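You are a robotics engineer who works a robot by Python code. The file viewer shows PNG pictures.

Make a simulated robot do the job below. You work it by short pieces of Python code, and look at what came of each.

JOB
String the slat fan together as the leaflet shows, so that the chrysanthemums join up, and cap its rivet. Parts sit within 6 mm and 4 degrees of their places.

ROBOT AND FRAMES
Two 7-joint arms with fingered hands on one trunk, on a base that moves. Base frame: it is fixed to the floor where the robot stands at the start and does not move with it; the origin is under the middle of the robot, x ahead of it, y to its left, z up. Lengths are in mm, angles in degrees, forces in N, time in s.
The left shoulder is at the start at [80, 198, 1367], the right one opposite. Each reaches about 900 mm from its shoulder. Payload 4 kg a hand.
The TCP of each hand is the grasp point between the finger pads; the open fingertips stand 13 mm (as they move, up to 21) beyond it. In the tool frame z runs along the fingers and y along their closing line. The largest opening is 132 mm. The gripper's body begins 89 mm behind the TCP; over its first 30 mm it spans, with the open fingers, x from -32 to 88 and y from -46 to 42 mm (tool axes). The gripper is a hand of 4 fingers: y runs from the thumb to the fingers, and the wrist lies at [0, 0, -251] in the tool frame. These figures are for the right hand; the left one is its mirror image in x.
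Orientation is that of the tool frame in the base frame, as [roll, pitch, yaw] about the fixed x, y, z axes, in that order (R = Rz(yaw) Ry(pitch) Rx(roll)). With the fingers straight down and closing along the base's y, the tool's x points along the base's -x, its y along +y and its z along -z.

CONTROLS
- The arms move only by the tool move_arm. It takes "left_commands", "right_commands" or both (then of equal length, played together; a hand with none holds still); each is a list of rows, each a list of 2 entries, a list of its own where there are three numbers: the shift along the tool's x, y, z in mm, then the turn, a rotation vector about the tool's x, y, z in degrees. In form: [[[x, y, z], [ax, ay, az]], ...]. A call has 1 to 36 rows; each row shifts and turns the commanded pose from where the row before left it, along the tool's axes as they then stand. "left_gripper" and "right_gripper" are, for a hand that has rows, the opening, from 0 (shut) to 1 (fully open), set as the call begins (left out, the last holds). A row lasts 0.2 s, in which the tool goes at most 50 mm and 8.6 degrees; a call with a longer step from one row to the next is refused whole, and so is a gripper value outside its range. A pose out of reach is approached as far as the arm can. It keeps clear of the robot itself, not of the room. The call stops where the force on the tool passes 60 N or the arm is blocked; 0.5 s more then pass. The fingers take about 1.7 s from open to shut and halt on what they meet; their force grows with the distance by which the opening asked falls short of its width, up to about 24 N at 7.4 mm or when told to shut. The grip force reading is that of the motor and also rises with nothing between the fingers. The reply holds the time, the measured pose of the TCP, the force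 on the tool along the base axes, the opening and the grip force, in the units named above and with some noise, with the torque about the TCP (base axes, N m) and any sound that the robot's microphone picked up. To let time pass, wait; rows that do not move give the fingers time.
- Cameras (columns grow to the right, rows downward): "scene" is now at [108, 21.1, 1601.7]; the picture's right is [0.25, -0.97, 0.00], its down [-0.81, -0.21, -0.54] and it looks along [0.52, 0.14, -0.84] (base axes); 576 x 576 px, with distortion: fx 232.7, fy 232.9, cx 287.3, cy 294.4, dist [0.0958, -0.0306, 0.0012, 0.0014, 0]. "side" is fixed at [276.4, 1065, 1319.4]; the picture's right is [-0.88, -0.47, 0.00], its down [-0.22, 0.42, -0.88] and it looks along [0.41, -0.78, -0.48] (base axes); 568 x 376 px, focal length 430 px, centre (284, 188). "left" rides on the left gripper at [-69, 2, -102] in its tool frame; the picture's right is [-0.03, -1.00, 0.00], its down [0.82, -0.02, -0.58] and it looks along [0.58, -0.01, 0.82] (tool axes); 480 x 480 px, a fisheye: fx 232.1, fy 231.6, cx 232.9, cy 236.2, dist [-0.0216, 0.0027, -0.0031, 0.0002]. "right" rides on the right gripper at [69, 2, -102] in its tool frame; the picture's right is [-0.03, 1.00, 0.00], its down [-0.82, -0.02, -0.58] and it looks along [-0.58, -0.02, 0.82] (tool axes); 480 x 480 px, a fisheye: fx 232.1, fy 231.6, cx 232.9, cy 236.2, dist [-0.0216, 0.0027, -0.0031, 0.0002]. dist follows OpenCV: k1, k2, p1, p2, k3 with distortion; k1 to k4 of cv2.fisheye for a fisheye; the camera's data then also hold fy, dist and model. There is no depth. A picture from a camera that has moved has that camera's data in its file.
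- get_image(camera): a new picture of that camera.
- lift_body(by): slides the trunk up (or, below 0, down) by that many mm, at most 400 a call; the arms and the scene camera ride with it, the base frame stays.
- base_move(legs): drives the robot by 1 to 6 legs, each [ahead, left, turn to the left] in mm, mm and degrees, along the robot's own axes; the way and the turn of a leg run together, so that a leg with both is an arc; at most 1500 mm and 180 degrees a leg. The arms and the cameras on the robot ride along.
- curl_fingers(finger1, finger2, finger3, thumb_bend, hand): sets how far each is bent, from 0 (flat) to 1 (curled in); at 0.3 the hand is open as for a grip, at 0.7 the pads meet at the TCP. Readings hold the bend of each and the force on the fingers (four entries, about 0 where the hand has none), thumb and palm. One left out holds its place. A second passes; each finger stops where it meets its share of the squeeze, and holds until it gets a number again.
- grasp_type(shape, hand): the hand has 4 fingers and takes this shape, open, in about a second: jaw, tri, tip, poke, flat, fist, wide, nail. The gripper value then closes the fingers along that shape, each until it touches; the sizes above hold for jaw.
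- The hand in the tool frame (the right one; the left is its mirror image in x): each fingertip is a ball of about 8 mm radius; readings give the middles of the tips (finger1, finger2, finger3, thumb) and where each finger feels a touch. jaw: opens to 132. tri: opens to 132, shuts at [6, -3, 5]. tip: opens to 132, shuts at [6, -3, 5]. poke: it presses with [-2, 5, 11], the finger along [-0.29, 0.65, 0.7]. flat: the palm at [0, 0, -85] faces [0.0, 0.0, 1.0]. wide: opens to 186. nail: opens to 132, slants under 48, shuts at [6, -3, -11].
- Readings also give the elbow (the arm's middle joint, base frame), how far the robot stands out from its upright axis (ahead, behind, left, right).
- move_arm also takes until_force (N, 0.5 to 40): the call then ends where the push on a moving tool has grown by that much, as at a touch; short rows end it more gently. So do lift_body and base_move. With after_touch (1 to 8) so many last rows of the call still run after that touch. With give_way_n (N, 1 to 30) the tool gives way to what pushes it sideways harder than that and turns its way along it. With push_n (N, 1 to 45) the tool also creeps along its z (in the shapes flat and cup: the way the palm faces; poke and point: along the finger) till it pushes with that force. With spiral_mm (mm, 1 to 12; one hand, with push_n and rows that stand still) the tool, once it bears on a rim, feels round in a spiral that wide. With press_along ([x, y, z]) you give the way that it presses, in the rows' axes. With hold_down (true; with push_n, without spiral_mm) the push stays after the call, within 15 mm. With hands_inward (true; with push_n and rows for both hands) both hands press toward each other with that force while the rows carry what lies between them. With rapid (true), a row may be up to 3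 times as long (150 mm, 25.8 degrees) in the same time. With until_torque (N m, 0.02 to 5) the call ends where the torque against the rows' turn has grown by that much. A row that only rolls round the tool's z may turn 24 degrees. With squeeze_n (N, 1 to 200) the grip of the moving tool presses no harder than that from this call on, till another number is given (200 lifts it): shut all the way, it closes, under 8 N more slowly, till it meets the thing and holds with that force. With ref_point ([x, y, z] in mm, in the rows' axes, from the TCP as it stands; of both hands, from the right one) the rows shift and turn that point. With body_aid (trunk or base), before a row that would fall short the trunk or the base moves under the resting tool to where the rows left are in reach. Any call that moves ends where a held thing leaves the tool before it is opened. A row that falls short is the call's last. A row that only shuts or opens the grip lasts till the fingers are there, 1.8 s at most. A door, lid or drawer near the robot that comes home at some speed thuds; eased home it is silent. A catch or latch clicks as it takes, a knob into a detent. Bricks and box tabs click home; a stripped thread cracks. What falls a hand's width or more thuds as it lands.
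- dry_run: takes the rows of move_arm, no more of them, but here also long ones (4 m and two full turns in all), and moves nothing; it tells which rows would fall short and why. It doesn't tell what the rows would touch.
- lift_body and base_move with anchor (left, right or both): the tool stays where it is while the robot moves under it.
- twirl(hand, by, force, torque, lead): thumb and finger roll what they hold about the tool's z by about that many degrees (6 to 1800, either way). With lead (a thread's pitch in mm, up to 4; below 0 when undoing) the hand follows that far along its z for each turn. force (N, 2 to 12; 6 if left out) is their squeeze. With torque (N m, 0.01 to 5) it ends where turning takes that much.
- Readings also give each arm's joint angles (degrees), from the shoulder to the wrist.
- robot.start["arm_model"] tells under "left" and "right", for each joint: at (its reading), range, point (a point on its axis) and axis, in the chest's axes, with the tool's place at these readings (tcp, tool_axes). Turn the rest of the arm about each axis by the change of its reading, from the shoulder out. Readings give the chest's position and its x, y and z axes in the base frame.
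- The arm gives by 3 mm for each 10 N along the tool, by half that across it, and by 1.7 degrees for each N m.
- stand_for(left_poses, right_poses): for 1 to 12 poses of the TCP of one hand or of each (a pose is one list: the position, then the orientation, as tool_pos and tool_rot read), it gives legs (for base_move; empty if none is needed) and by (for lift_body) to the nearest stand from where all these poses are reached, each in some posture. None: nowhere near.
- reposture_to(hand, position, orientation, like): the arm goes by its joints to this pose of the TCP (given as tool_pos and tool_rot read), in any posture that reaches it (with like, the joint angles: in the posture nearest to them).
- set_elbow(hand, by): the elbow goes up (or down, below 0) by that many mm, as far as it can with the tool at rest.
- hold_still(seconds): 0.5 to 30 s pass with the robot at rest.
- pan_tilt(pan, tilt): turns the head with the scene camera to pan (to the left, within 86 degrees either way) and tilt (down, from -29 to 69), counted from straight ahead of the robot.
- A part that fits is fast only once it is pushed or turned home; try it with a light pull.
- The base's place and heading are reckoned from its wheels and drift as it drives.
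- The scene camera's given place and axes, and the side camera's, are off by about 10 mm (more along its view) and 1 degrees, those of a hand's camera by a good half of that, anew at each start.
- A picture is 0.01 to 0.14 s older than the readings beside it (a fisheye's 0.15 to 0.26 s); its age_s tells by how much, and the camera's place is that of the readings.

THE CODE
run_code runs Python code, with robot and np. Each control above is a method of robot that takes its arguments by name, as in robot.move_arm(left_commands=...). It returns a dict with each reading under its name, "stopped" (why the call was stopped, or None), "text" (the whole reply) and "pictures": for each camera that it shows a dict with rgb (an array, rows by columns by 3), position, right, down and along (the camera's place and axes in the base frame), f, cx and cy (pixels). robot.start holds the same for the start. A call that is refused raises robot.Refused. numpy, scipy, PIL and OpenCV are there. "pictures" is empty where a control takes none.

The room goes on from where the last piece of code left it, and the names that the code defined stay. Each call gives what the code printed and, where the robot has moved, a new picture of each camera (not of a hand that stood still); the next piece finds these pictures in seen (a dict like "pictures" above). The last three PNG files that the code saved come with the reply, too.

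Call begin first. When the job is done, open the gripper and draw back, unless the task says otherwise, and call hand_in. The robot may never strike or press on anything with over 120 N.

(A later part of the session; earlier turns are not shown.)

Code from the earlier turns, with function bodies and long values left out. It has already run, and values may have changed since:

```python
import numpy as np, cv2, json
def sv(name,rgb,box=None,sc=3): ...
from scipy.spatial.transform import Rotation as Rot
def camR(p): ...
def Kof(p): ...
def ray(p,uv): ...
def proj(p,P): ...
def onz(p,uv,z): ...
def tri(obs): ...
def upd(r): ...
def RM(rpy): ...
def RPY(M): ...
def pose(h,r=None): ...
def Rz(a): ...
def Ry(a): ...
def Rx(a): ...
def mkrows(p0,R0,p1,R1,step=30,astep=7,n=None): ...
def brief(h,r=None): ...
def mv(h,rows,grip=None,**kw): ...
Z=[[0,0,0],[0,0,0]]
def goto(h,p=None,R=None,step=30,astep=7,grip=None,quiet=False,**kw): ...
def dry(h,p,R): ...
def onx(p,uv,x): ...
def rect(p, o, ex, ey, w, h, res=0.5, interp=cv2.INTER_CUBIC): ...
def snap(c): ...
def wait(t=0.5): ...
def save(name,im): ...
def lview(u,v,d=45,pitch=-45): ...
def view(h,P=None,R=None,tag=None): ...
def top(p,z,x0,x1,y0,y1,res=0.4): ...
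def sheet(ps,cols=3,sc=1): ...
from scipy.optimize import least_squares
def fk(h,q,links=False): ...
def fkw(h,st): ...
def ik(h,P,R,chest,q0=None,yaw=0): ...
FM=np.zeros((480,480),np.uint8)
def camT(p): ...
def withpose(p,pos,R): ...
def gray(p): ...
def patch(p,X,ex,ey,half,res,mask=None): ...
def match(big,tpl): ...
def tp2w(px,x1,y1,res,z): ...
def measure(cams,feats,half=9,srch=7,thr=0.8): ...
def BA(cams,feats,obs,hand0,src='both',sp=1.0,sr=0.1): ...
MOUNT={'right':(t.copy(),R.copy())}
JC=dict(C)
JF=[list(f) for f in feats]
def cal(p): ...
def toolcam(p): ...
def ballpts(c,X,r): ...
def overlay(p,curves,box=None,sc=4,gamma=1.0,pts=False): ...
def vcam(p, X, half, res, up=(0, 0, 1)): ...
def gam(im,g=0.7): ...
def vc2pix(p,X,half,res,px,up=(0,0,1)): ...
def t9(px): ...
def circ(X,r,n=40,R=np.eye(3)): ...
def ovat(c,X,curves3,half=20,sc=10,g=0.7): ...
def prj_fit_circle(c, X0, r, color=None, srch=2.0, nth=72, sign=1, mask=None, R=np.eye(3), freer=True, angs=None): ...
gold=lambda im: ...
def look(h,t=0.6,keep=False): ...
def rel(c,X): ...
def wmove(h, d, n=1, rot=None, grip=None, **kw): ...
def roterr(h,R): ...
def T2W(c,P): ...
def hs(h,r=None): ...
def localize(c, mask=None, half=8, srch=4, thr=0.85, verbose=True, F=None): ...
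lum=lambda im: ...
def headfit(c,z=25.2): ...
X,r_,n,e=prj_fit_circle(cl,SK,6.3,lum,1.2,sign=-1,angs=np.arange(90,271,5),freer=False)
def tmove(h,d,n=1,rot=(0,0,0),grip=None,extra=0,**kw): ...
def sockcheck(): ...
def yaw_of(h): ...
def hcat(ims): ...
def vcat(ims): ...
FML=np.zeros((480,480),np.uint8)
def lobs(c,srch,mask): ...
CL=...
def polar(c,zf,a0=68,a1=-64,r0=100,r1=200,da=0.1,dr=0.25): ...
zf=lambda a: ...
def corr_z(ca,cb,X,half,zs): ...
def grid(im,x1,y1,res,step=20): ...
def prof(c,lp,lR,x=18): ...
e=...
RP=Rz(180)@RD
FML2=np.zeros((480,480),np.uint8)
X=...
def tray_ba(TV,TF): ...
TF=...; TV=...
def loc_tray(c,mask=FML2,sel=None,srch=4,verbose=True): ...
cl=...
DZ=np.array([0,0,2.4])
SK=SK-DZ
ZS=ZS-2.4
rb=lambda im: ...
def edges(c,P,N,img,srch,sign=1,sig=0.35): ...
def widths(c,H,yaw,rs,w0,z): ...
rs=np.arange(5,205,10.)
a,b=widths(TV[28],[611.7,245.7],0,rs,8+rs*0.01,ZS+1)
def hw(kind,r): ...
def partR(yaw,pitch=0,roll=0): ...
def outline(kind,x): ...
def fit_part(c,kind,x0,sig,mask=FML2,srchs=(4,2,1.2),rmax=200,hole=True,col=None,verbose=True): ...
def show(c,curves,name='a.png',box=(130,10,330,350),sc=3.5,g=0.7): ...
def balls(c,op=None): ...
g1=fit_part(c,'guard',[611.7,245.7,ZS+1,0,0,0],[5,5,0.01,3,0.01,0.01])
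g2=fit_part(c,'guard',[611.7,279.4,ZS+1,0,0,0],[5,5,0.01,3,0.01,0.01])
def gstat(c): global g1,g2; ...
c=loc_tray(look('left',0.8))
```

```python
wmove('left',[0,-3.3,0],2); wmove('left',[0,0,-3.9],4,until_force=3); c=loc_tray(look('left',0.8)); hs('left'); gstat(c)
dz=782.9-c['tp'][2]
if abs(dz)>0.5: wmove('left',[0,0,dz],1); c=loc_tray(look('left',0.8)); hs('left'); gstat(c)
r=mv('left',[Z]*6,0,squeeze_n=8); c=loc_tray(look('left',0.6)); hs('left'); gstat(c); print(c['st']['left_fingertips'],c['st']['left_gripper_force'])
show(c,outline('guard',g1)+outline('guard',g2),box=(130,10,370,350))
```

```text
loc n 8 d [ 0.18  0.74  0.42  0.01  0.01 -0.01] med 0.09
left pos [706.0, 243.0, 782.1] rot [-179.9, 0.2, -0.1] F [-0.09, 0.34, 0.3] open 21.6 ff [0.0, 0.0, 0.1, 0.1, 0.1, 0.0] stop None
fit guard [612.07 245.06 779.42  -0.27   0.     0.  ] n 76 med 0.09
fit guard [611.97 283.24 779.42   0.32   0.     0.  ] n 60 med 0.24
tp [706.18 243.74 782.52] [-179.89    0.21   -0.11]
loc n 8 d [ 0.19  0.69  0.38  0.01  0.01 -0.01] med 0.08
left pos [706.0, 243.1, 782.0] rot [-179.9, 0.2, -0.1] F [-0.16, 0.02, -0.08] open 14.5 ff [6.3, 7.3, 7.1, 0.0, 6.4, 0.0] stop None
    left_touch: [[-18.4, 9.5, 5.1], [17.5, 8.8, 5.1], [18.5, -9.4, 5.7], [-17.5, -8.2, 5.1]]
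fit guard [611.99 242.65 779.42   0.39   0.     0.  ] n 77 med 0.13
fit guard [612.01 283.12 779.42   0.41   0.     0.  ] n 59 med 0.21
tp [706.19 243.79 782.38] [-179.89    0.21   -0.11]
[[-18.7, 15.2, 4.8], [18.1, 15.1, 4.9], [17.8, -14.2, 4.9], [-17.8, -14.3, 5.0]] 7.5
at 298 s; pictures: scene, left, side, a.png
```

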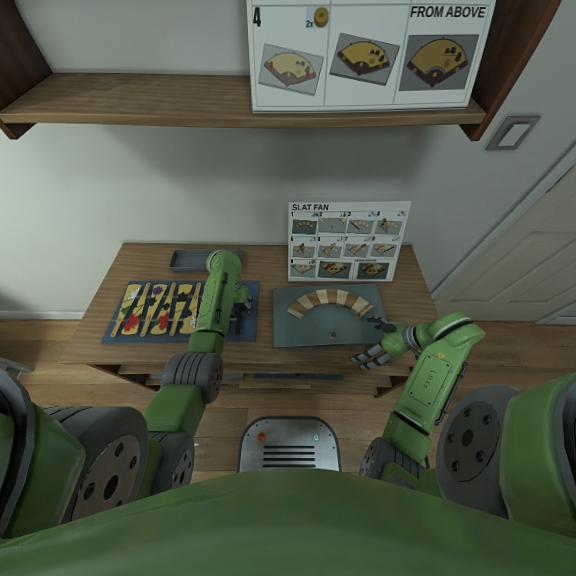

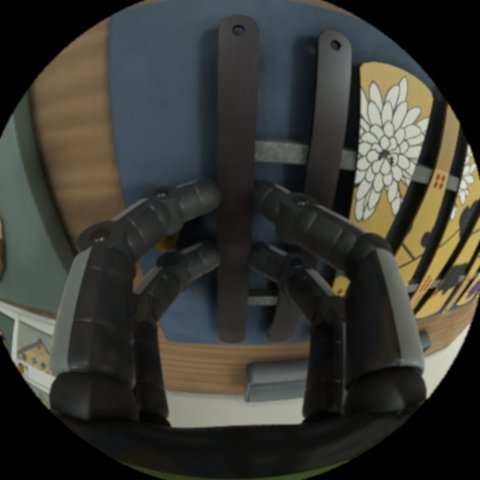

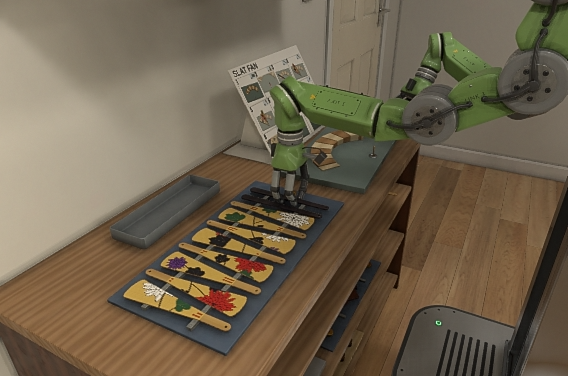

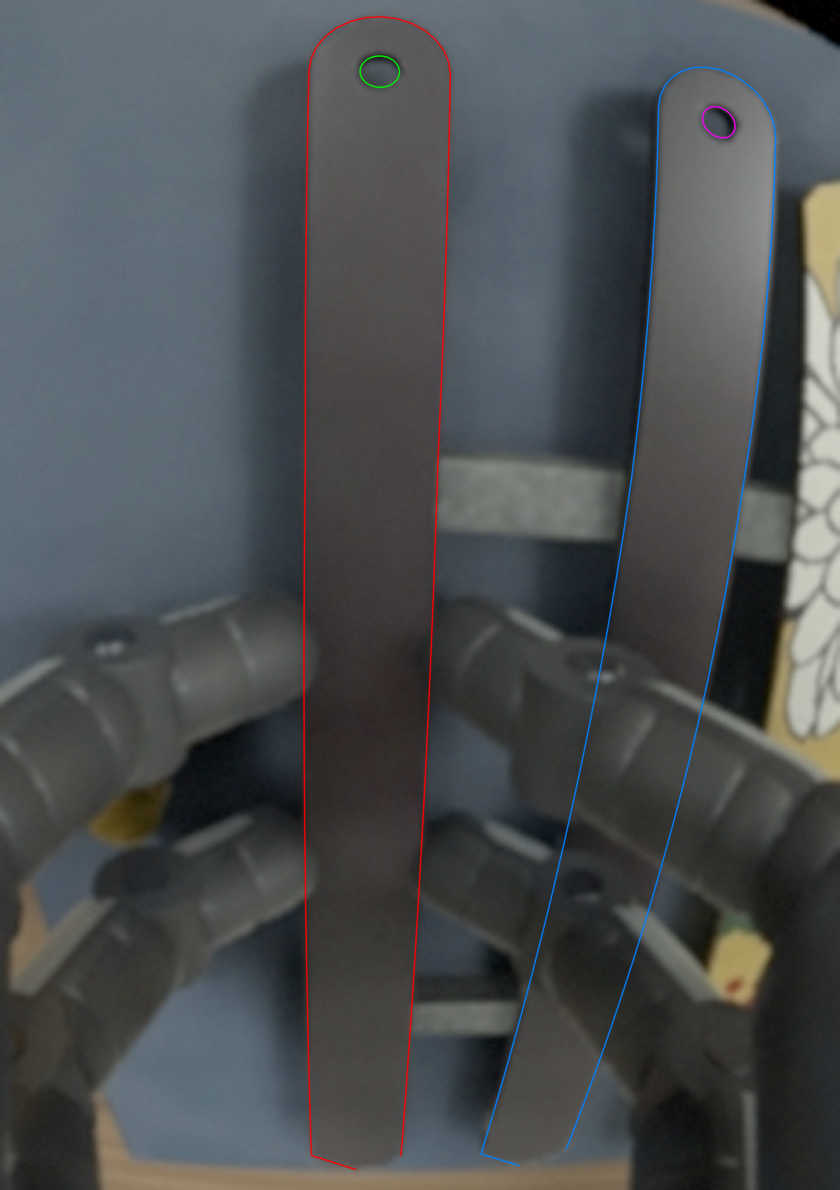

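```python
def x2T(x): return x[:3].copy(),partR(*x[3:6])
def T2x(p,R):
    y,pi,ro=Rot.from_matrix(R).as_euler('ZYX',degrees=True); return np.r_[p,y,-pi,ro]
def to_tool(c,x): p,R=x2T(x); return c['tR'].T@(p-c['tp']),c['tR'].T@R
def from_tool(c,H): return T2x(c['tp']+c['tR']@H[0],c['tR']@H[1])
HOLD=to_tool(c,g1); HOLD0=HOLD; print('hold',HOLD[0]); cpre=c
mv('left',[[[0,0,-2],[0,0,0]],[[0,0,-4],[0,0,0]]]+[[[0,0,-8],[0,0,0]]]*5); c=look('left',0.6); hs('left')
x=from_tool(c,HOLD); x2=fit_part(c,'guard',x,[1,1,0.5,1,1,0.01]); print(x,to_tool(c,x2)[0])
save('a.png',hcat([overlay(k,[proj(k,q) for q in outline('guard',from_tool(k,HOLD))],(180,10,300,350),3.5,0.7) for k in (cpre,c)]))
gr=lambda im:im[...,1]-im[...,0]
BC=np.array([[559.3,99.5],[581.4,-298.2],[815,-285],[793,112.5]]); 
def board_pts(b):
    cx,cy,yaw,L,W,z=b; R=Rz(yaw); P=[];N=[]
    for n,half,oth in (((-1,0),W,L),((1,0),W,L),((0,1),L,W),((0,-1),L,W)):
        n=np.array([*n,0.]); t=np.cross([0,0,1],n)
        for u in np.arange(-oth+6,oth-5,8.): P.append(n*half+t*u); N.append(n)
    return np.array(P)@R.T+[cx,cy,z],np.array(N)@R.T
b=np.array([687.3,-93,3.18,199.2,117,780.3])
for sr in (6,2,1.5):
    P,N=board_pts(b); ob=[]
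    for k,mk in [(JC[i],FM) for i in range(9)]+[(CL[i],FML) for i in CL]:
        uv=proj(k,P).round().astype(int); ok=(uv>3).all(1)&(uv<476).all(1); ok[ok]=mk[uv[ok,1],uv[ok,0]]>0
        ok&=((P-k['position'])*N).sum(1)>0
        ok&=np.linalg.norm((P-k['position'])[:,:2],axis=1)<1.3*(k['position'][2]-780)
        o_,g=edges(k,P,N,gr(k['rgb'].astype(np.float32)),sr,sig=0.5); ok&=g>3
        ob.append((k,ray(k,proj(k,P[ok]+N[ok]*o_[ok,None])),N[ok]@Rz(b[2]))) if ok.any() else 0
    def f(x):
        out=[]
        for k,D,n in ob:
            Q=(k['position']+D*((x[5]-k['position'][2])/D[:,2])[:,None]-[x[0],x[1],0])@Rz(x[2]); out.append((Q*n).sum(1)-np.abs(n[:,0])*x[4]-np.abs(n[:,1])*x[3])
        return np.concatenate(out)
    o=least_squares(f,b,loss='cauchy',f_scale=0.3); b=o.x; print(b,len(o.fun),np.median(np.abs(o.fun)))
BOARD=b; print('socket in board',(SK-[b[0],b[1],b[5]])@Rz(b[2]))
```

```text
hold [-94.19   1.33   3.3 ]
left pos [706.6, 242.2, 829.0] rot [-179.9, 0.2, -0.1] F [0.1, 0.28, -0.26] open 13.8 ff [6.3, 7.3, 7.1, 0.0, 6.4, 0.1] stop None
    left_touch: [[-17.9, 8.5, 4.7], [17.5, 8.6, 5.5], [18.9, -9.1, 4.6], [-18.9, -8.3, 5.2]]
fit guard [612.69 241.1  825.77   0.38  -0.2   -0.01] n 50 med 0.06
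[612.4  241.04 826.02   0.4    0.01  -0.01] [-93.89   1.27   3.56]
[689.46 -90.16   2.9  202.04 120.65 779.68] 714 0.2442791077028233
[690.02 -89.63   2.89 202.83 121.29 779.4 ] 949 0.1670051712022487
[690.24 -89.32   2.89 203.17 121.53 779.32] 1063 0.14577788342825215
socket in board [-89.34   1.04   4.01]
at 301 s; pictures: scene, left, side, a.png
```

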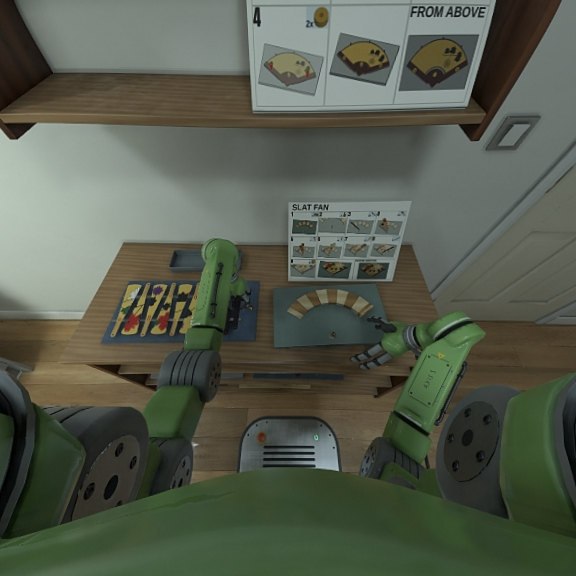

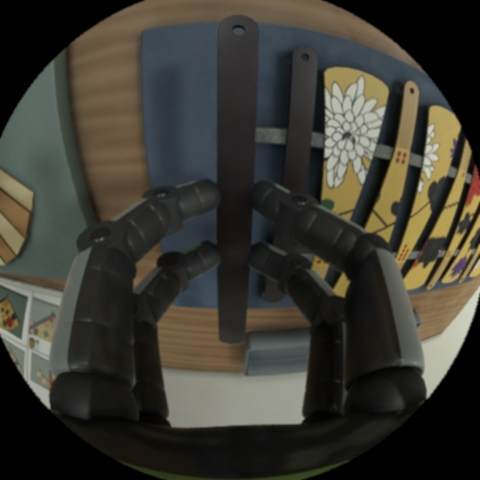

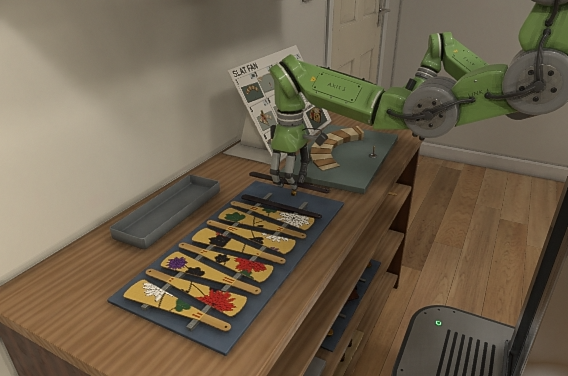

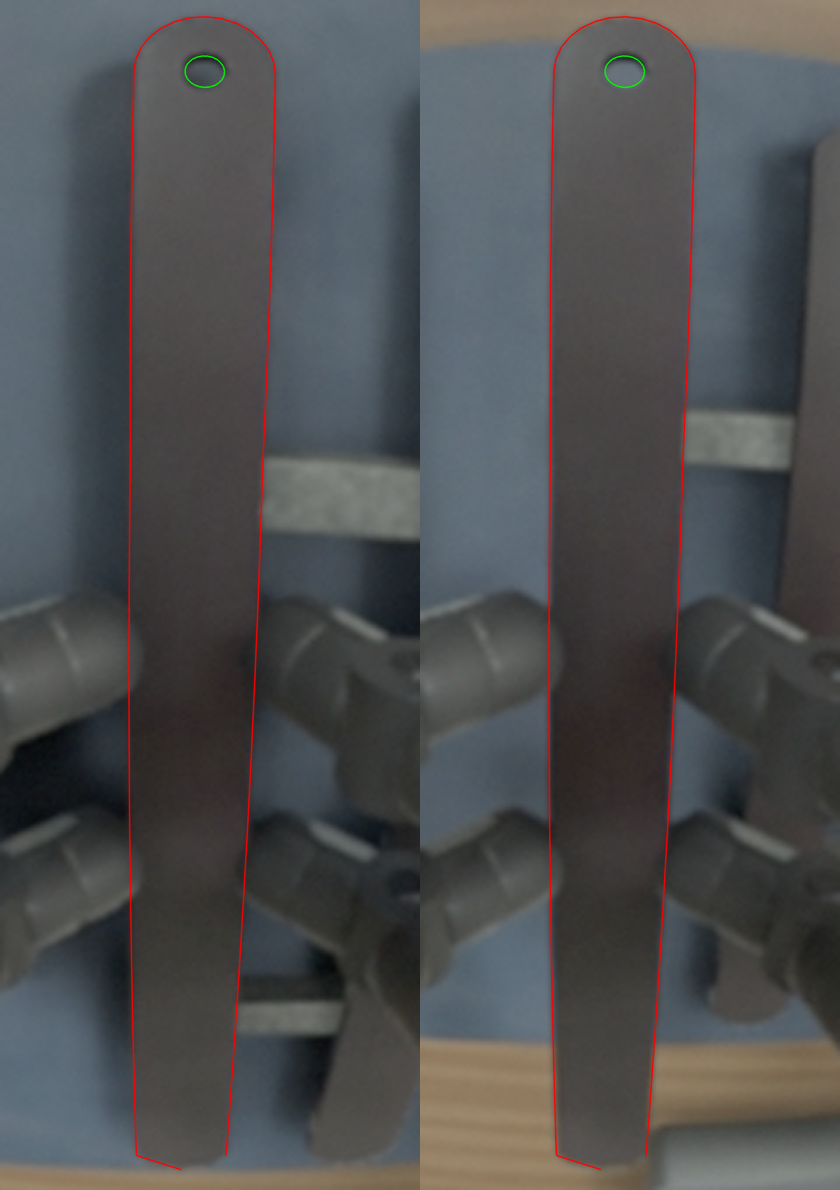

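```python
for sr in (6,6,4,3,2,1.5):
    P,N=board_pts(b); ob=[]
    for k,mk in [(JC[i],FM) for i in range(9)]+[(CL[i],FML) for i in CL]:
        uv=proj(k,P).round().astype(int); ok=(uv>3).all(1)&(uv<476).all(1); ok[ok]=mk[uv[ok,1],uv[ok,0]]>0
        ok&=((P-k['position'])*N).sum(1)>0
        ok&=np.linalg.norm((P-k['position'])[:,:2],axis=1)<1.5*(k['position'][2]-780)
        o_,g=edges(k,P,N,gr(k['rgb'].astype(np.float32)),sr,sig=0.5); ok&=g>4
        ob.append((k,ray(k,proj(k,P[ok]+N[ok]*o_[ok,None])),N[ok]@Rz(b[2]))) if ok.any() else 0
    o=least_squares(f,b,loss='soft_l1',f_scale=0.3); b=o.x; print(b,len(o.fun),np.median(np.abs(o.fun)))
BOARD=b; print('socket in board',(SK-[b[0],b[1],b[5]])@Rz(b[2]))
def heldmask(c,kind,H):
    m=FML2.copy()
    if H is not None:
        q=outline(kind,from_tool(c,H))[0]; uv=proj(c,q).round().astype(np.int32); cv2.fillPoly(m,[uv],0); cv2.polylines(m,[uv],True,0,7)
    return m
def loc_jig(c,mask,verbose=True,steps=True):
    c0=c; t,R=MOUNT[c['hand']]; P,N=board_pts(BOARD); img=gr(c['rgb'].astype(np.float32))
    for it,sr in enumerate((4,2)):
        XS=[];US=[]
        for k,(X,ex,ey,ref) in enumerate(JF):
            if k<3 or (k<13 and not steps): continue
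            if patch(c,X,ex,ey,8,0.5,mask) is None: continue
            tpl=patch(JC[ref],X,ex,ey,8,0.5,FM); big=patch(c,X,ex,ey,8+sr,0.5)
            if big is None or tpl is None: continue
            d,sc=match(big,cv2.GaussianBlur(tpl,(0,0),1.2))
            if d is not None and sc>0.88: XS.append(X);US.append(proj(c,X+0.5*(d[0]*ex+d[1]*ey))[0])
        uv=proj(c,P).round().astype(int); ok=(uv>3).all(1)&(uv<476).all(1); ok[ok]=mask[uv[ok,1],uv[ok,0]]>0
        ok&=((P-c['position'])*N).sum(1)>0; ok&=np.linalg.norm((P-c['position'])[:,:2],axis=1)<2.2*(c['position'][2]-780)
        o_,g=edges(c,P,N,img,sr,sig=0.5); ok&=g>3.5
        Pk,Nk=P[ok],N[ok]; Dc=ray(c,proj(c,Pk+Nk*o_[ok,None]))@camR(c); dist=np.linalg.norm(Pk-c['position'],axis=1)
        Tk=np.cross([0,0,1],Nk)
        XS=np.array(XS).reshape(-1,3);US=np.array(US).reshape(-1,2)
        def mk(x):
            tR=Rot.from_rotvec(x[3:],degrees=True).as_matrix()@c0['tR']; tp=c0['tp']+x[:3]
            q=withpose(c0,tp+tR@t,tR@R); q['tp']=tp; q['tR']=tR; return q
        def f(x):
            q=mk(x); D=Dc@camR(q).T; n=np.cross(Pk-q['position'],Tk); n/=np.linalg.norm(n,axis=1)[:,None]
            return np.r_[(D*n).sum(1)*232/0.3,((proj(q,XS)-US).ravel()/0.25 if len(XS) else []),x[:3]/1.5,x[3:]/0.08]
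        o=least_squares(f,np.zeros(6),loss='cauchy',f_scale=1.5); c=mk(o.x)
    if verbose: print('locjig feats',len(XS),'edges',ok.sum(),'d',o.x,'med',round(np.median(np.abs(o.fun[:-6]))*0.3,2))
    return c
ZT=SK[2]+33
def tool_for(H,hole,yaw,pitch=0,roll=0):
    R=partR(yaw,pitch,roll)@H[1].T; return np.array(hole)-R@H[0],R
yawT=56.6; lat=Rz(yawT)[:,1]
P,R=tool_for(HOLD,[SK[0],SK[1],ZT+25]+16*lat,yawT); print(P,RPY(R),dry('left',P,R))
goto('left',[700,200,860],RP,step=15); goto('left',P+[0,0,15],R,step=20,astep=5); wait(0.4)
goto('left',P-[0,0,17],R,step=8); c=look('left',0.8,True); hs('left'); cl=loc_jig(c,heldmask(c,'guard',HOLD))
x=fit_part(cl,'guard',from_tool(cl,HOLD),[1,1,0.3,1,0.5,0.01],col=lambda im:im[...,0]-im[...,1]); print(to_tool(cl,x)[0])
X,r_,n,e=prj_fit_circle(cl,SK,13,lum,2,sign=1,freer=False); print(X-SK,n,e)
show(cl,outline('guard',x)+[circ(SK,13),circ(SK,6),[[SK[0],SK[1],ZT]]],box=(160,5,310,105),sc=8)
```

```text
[690.73 -88.21   2.88 204.43 122.12 779.19] 1215 0.27710898083734037
[690.72 -88.2    2.88 204.43 122.11 779.19] 1214 0.2873602469883569
[690.73 -88.22   2.88 204.43 122.11 779.2 ] 1212 0.28407703458478295
[690.72 -88.21   2.88 204.43 122.1  779.2 ] 1215 0.2858790873097524
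[690.72 -88.18   2.88 204.41 122.11 779.19] 1204 0.2748035639046478
[690.71 -88.19   2.88 204.42 122.1  779.2 ] 1177 0.19430874698535644
socket in board [-89.87  -0.08   4.13]
[639.04  -5.04 844.29] [-179.89    0.21   56.1 ] every row is in reach
left fingertips at the last pose, as now bent (base frame): [[641.0, -27.0, 839.0], [661.0, 2.0, 839.0], [637.0, 19.0, 839.0], [617.0, -11.0, 839.0]]
left t 302.0 pos [698.2, 201.0, 860.4] rot [-179.9, 0.2, -0.1] F [-0.5, 0.6, -0.7] open 13.9 gf 7.8 stopped None
left t 304.9 pos [639.4, -4.3, 858.1] rot [179.9, 0.5, 56.1] F [0.9, 0.5, -0.3] open 13.9 gf 8.6 stopped None
Traceback (most recent call last):
  File "code54", line 48, in <module>
    goto('left',[700,200,860],RP,step=15); goto('left',P+[0,0,15],R,step=20,astep=5); wait(0.4)
                                                                                      ~~~~^^^^^
  File "code6", line 10, in wait
    def wait(t=0.5): return upd(robot.hold_still(seconds=t))
                                ~~~~~~~~~~~~~~~~^^^^^^^^^^^
Refused: 0.4 is not a number from 0.5 to 30
at 305 s; pictures: scene, left, side
```

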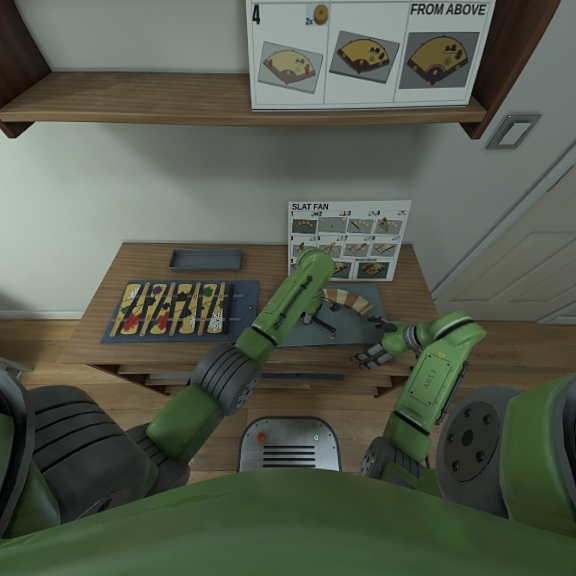

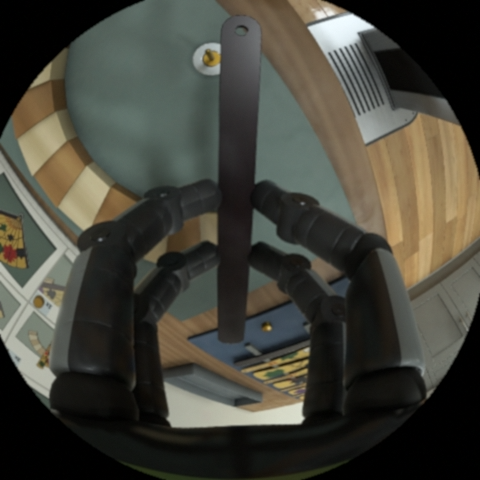

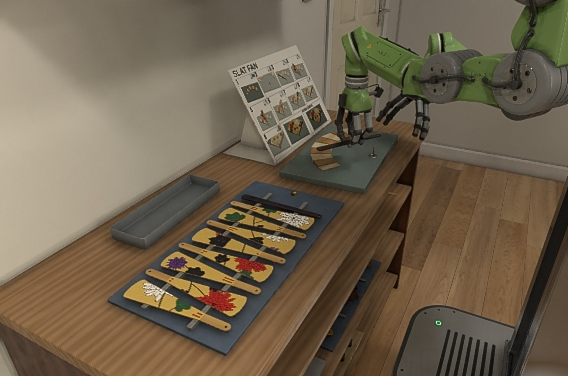

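```python
wait(0.5)
goto('left',P-[0,0,17],R,step=8); c=look('left',0.8,True); hs('left'); cl=loc_jig(c,heldmask(c,'guard',HOLD))
x=fit_part(cl,'guard',from_tool(cl,HOLD),[1,1,0.3,1,0.5,0.01],col=lambda im:im[...,0]-im[...,1]); print(to_tool(cl,x)[0])
X,r_,n,e=prj_fit_circle(cl,SK,13,lum,2,sign=1,freer=False); print(X-SK,n,e)
show(cl,outline('guard',x)+[circ(SK,13),circ(SK,6),[[SK[0],SK[1],ZT]]],box=(160,5,310,105),sc=8)
co=look('right',0.5); co=localize(co)
save('b.png',ovat(co,SK+[0,0,20],outline('guard',x)+[circ(SK,13),[[SK[0],SK[1],ZT]]],45,10))
```

```text
left t 306.6 pos [639.1, -5.7, 827.5] rot [179.9, 0.2, 56.4] F [0.4, -1.1, -0.9] open 13.9 gf 7.7 stopped None
left pos [639.1, -5.6, 827.7] rot [179.9, 0.1, 56.4] F [0.06, -0.24, 0.2] open 13.9 ff [6.4, 7.2, 7.3, 0.1, 6.3, 0.0] stop None
    left_touch: [[-18.5, 9.0, 4.4], [19.5, 9.7, 4.8], [19.4, -8.8, 5.3], [-18.3, -7.8, 4.8]]
locjig feats 7 edges 37 d [-0.05 -0.35 -0.18 -0.01  0.01  0.03] med 0.22
fit guard [587.11 -84.51 824.37  56.39  -0.02  -0.2 ] n 58 med 0.07
[-94.17   0.17   3.33]
[-0.16  0.27  0.  ] 48 0.10020118149659184
loc n 5 d [-0.61  0.36  0.34 -0.05 -0.02  0.03] med 0.04233647782398009
at 308 s; pictures: scene, left, side, a.png, b.png
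```

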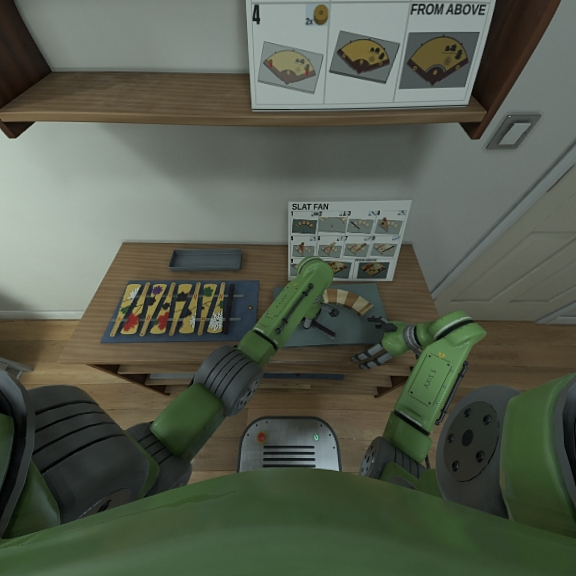

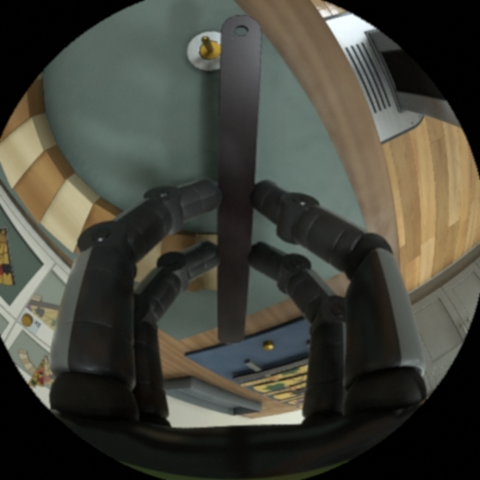

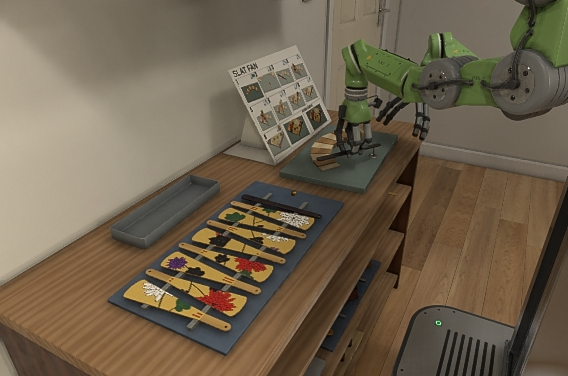

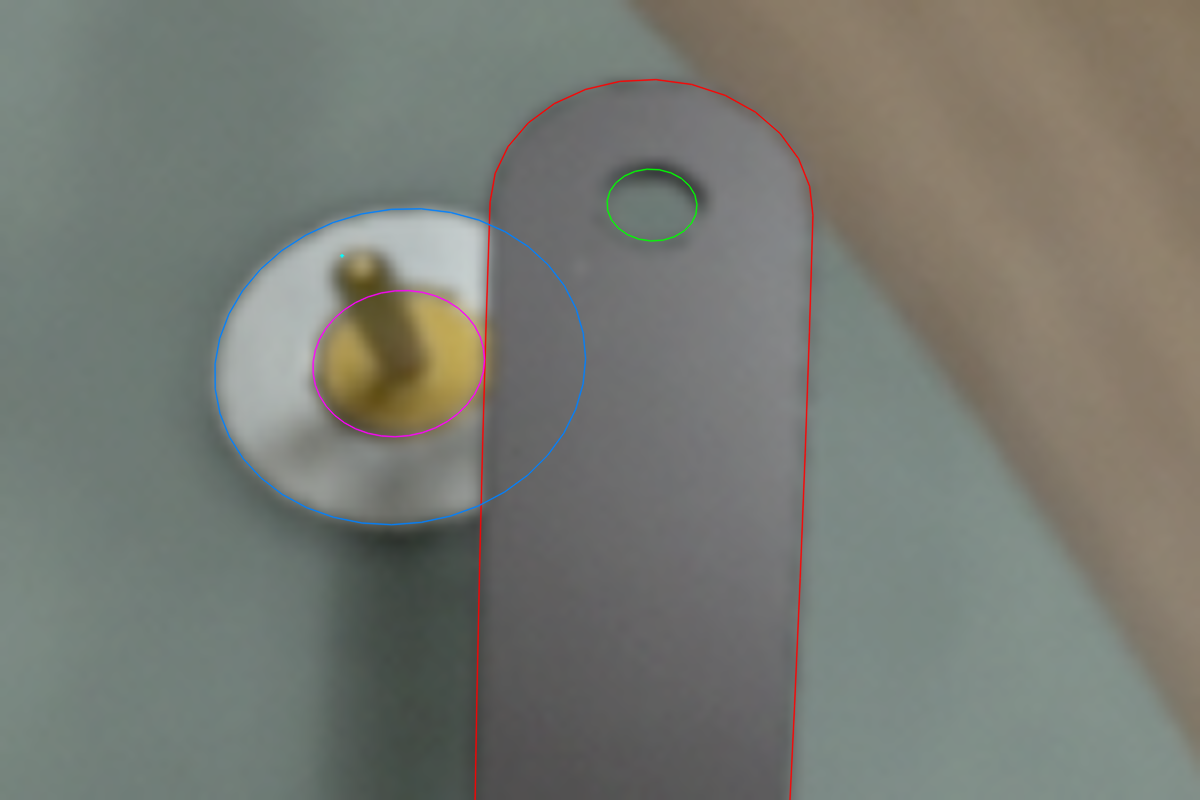

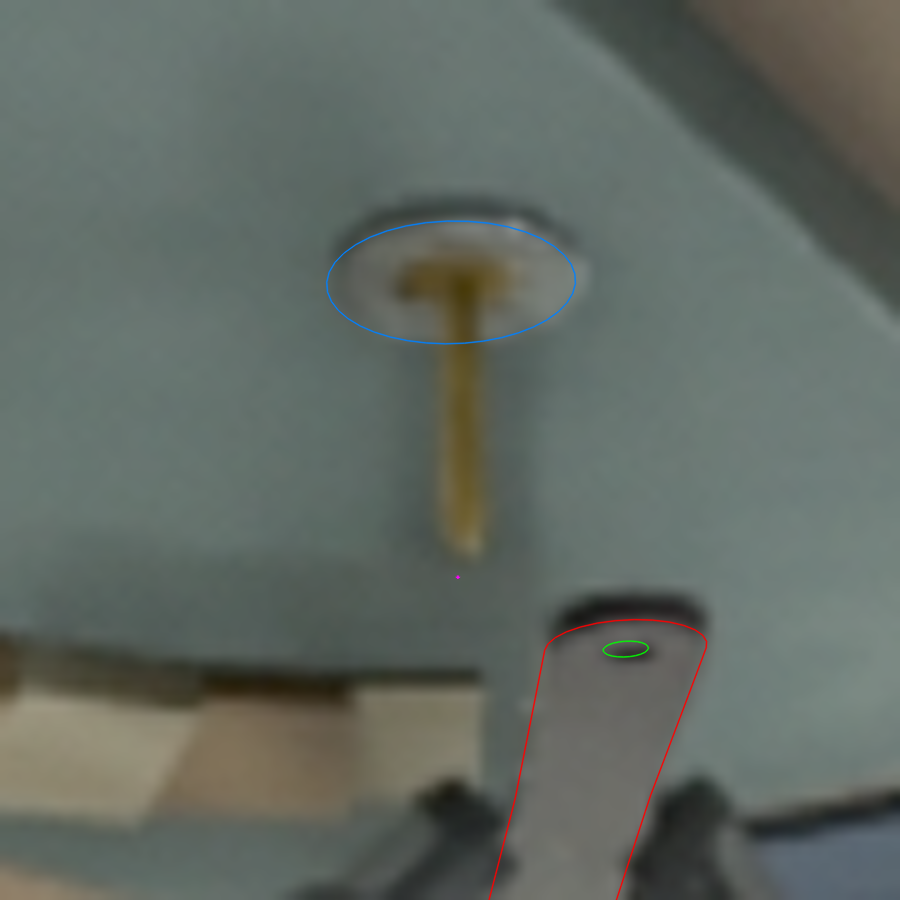

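```python
ZT=814.5
TIP=onz(cl,[(204.8,37.9)],ZT)[0]; print('tip',TIP,TIP-SK)
rg=lambda im:im[...,0]-im[...,1]
HOLD=to_tool(cl,x)
def meas(kind,show_=True,t=0.7,sig=(1.5,1.5,0.3,1,0.5,0.01),col=None,obs=True,steps=True):
    global HOLD
    c=look('left',t); cl=loc_jig(c,heldmask(c,kind,HOLD),steps=steps)
    x=fit_part(cl,kind,from_tool(cl,HOLD),sig,col=col or (rg if kind=='guard' else rb),verbose=False); HOLD=to_tool(cl,x)
    st=c['st']; print('  part',x,'hole-tip',x[:3]-TIP,'hold',HOLD[0],'F',st['left_mean force'],'ff',st['left_finger forces'],'t',st['time'])
    im=None
    if show_:
        a=ovat(cl,x[:3],[],28,6); b_=ovat(cl,x[:3],outline(kind,x)+[[TIP]],28,6); ims=[a,b_]
        if obs: co=snap('right'); co['tp'],co['tR']=pose('right'); co['hand']='right'; co=cal(co); ims.append(gam(vcam(co,SK+[0,0,22],30,60/336)))
        im=hcat(ims)
    return cl,x,im
def corr(x,target,yaw=None,n=1,**kw):
    # move the held part's hole to target, turning about the hole
    d=np.array(target)-x[:3]; rot=None
    if yaw is not None and abs(yaw-x[3])>0.15:
        rot=[0,0,yaw-x[3]]; tp=pose('left')[0]; v=pose('left')[1]@HOLD[0]; d=d+v-Rz(yaw-x[3])@v
    return wmove('left',d,n,rot=rot,**kw)
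corr(x,TIP+[0,0,3+4.5],yawT,3); cl,x,im1=meas('guard')
corr(x,TIP+[0,0,3+2],None,1); cl,x,im2=meas('guard')
save('a.png',vcat([im1,im2]))
```

```text
tip [600.38 -92.02 814.5 ] [-0.57  0.76 31.17]
locjig feats 7 edges 46 d [-1.39 -0.16  0.3  -0.   -0.08  0.06] med 0.17
  part [600.74 -92.65 822.65  56.35   0.11  -0.27] hole-tip [ 0.36 -0.63  8.15] hold [-94.08   0.13   3.15] F [0.1, -0.05, -0.18] ff [6.4, 7.1, 7.3, 0.0, 6.3, 0.1] t 309.5
locjig feats 6 edges 45 d [-0.23 -0.56 -0.46  0.   -0.01  0.02] med 0.16
  part [600.57 -91.84 819.83  56.39  -0.14  -0.21] hole-tip [0.19 0.18 5.33] hold [-93.95   0.19   2.98] F [0.1, 0.05, -0.1] ff [6.5, 7.2, 7.3, 0.0, 6.3, 0.1] t 310.8
at 311 s; pictures: scene, left, side, a.png
```

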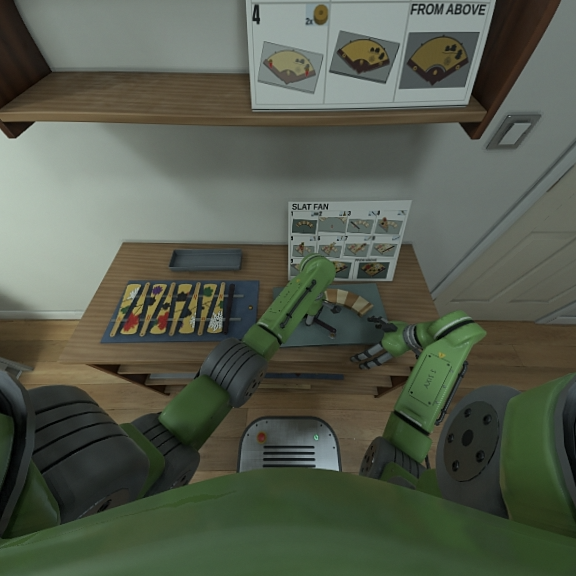

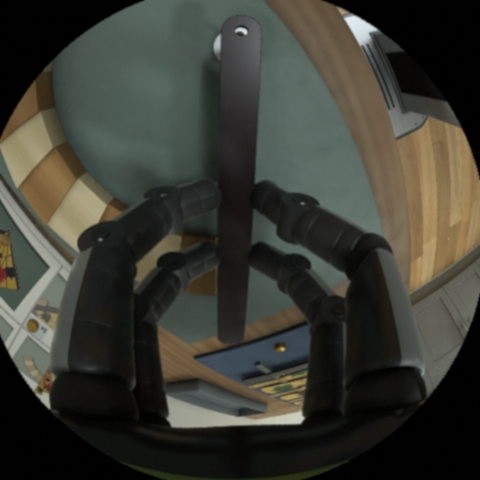

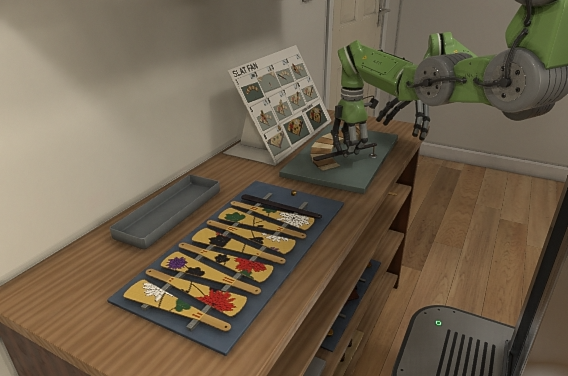

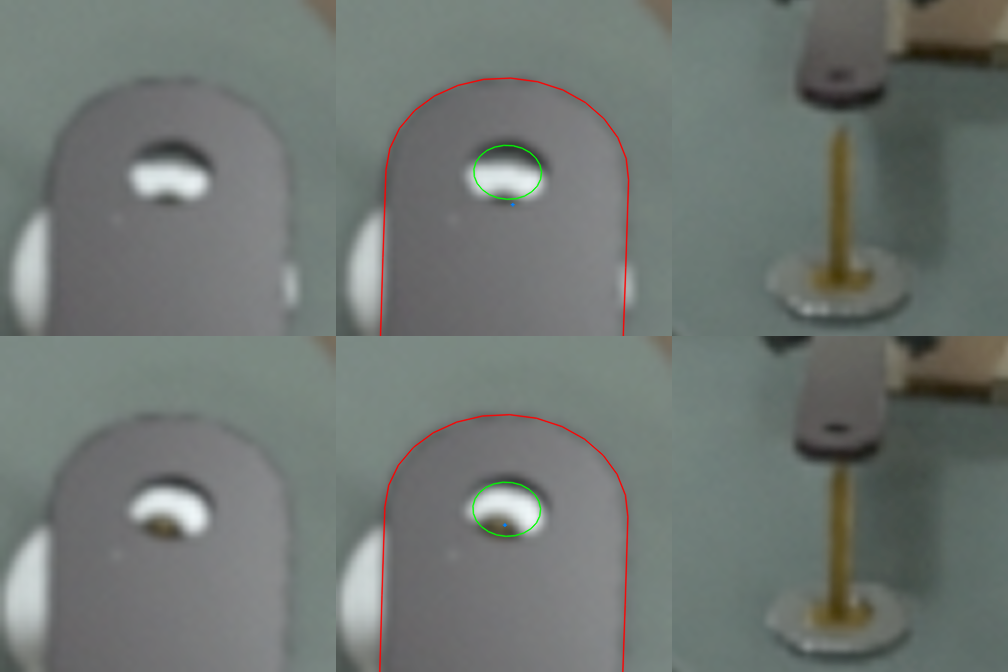

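```python
TIP=np.array([SK[0]-0.15,SK[1]+0.4,ZT]); ims=[]
for z in (813,805,797):
    corr(x,[TIP[0],TIP[1],z],None,4); cl,x,im=meas('guard'); ims.append(im)
    if abs(x[4])>1.2 or np.linalg.norm((x[:3]-TIP)[:2])>1.8: break
save('a.png',vcat(ims))
```

```text
locjig feats 4 edges 40 d [ 0.58 -0.79  1.27  0.02  0.03  0.  ] med 0.14
  part [600.3  -91.32 814.05  56.1    0.16  -0.18] hole-tip [-0.51  1.06 -0.45] hold [-94.09  -0.63   2.18] F [0.01, -0.11, -0.14] ff [7.3, 7.1, 7.4, 0.0, 7.1, 0.0] t 312.6
locjig feats 4 edges 40 d [-0.98 -0.68 -0.69  0.04 -0.09 -0.  ] med 0.14
  part [600.63 -92.79 804.7   56.12   0.15  -0.26] hole-tip [-0.17 -0.4  -9.8 ] hold [-94.22  -0.66   2.05] F [-0.09, -0.33, 0.04] ff [7.0, 7.1, 7.3, 0.0, 6.9, 0.1] t 314.5
locjig feats 4 edges 34 d [-1.18  0.01 -0.39  0.01 -0.01  0.01] med 0.14
  part [600.97 -91.68 798.07  56.31   0.32  -0.21] hole-tip [  0.16   0.7  -16.43] hold [-93.48  -0.16   1.88] F [0.19, 0.05, -0.07] ff [6.5, 7.2, 7.3, 0.0, 6.4, 0.0] t 316.3
at 316 s; pictures: scene, left, side, a.png
```

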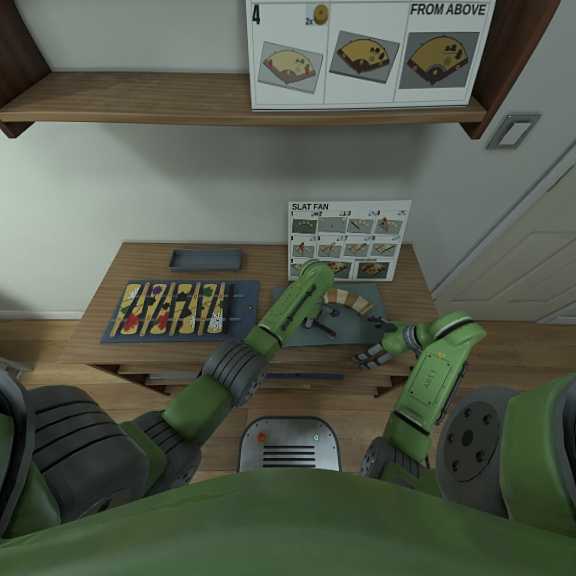

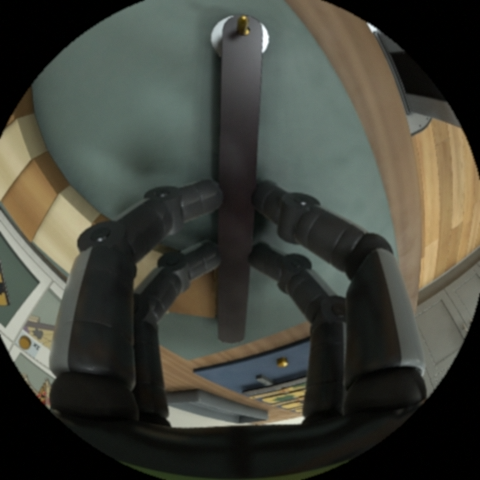

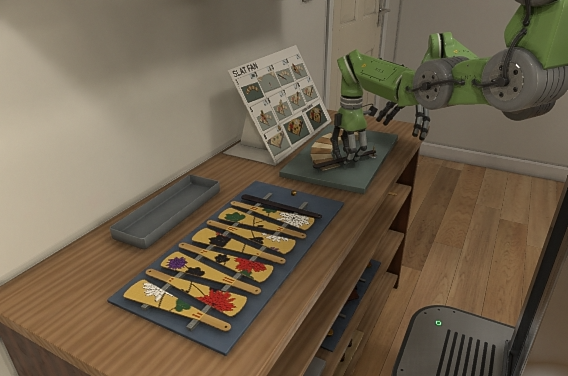

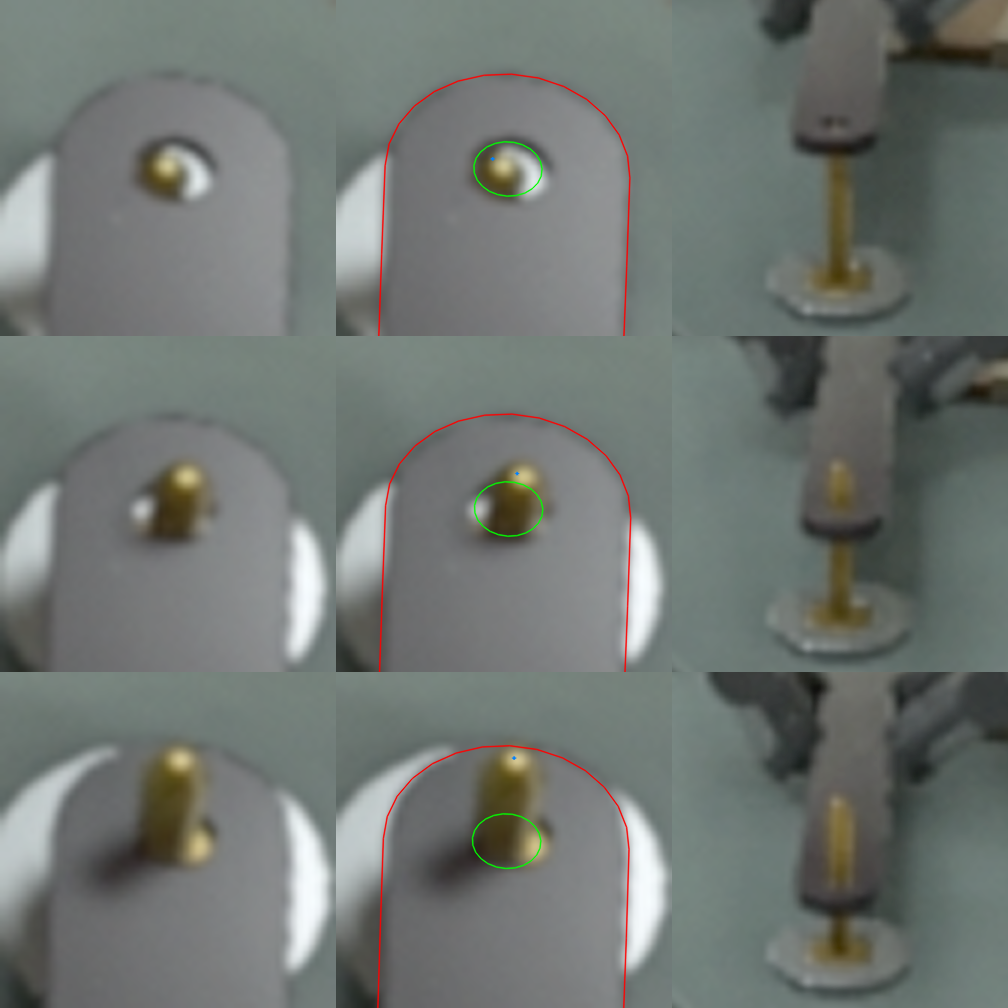

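```python
print(cl['tp'])
wmove('left',[TIP[0]-x[0],(TIP[1]-x[1])*0.7,794.8-cl['tp'][2]],4,until_force=2.5); cl,x,im1=meas('guard',sig=(1.5,1.5,0.01,1,0.3,0.01)); print(cl['tp'])
r=mv('left',[Z]*4,24/132); hs('left'); c=look('left',0.5); im2=overlay(c,[],(180,0,300,350),2.5,0.7)
tmove('left',[0,0,-45],6); c=look('left',0.7,True); cl=loc_jig(c,FML2)
G0=fit_part(cl,'guard',[TIP[0],TIP[1],SK[2]+3,56.3,0,0],[1,1,0.01,2,0.01,0.01],col=rg,rmax=110)
co=look('right',0.5)
save('a.png',im1); save('b.png',hcat([im2,overlay(cl,[proj(cl,q) for q in outline('guard',G0)],(150,0,330,350),2.5,0.7),gam(vcam(co,SK+[0,0,15],40,0.12))]))
```

```text
[652.82 -13.89 799.81]
locjig feats 3 edges 31 d [-0.27 -0.25  0.85  0.05 -0.04 -0.01] med 0.17
  part [601.18 -91.14 792.44  56.23   0.11  -0.21] hole-tip [  0.38   1.24 -22.06] hold [-93.68  -0.23   1.88] F [-0.26, -0.41, 1.5] ff [6.5, 7.4, 9.3, 0.0, 6.4, 0.0] t 318.1
[653.23 -13.25 794.25]
left pos [653.8, -13.0, 793.8] rot [179.9, 0.1, 56.4] F [0.14, -0.17, 1.77] open 23.0 ff [0.0, 2.0, 0.6, 0.0, 0.1, 0.1] stop None
    left_touch: [-, [19.5, 18.8, 15.5], [19.1, -18.8, 15.3], -]
locjig feats 8 edges 55 d [ 0.44  0.01 -0.38 -0.01 -0.   -0.04] med 0.15
fit guard [601.6  -91.7  786.33  56.5    0.     0.  ] n 54 med 0.18
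at 324 s; pictures: scene, left, side, a.png, b.png
```

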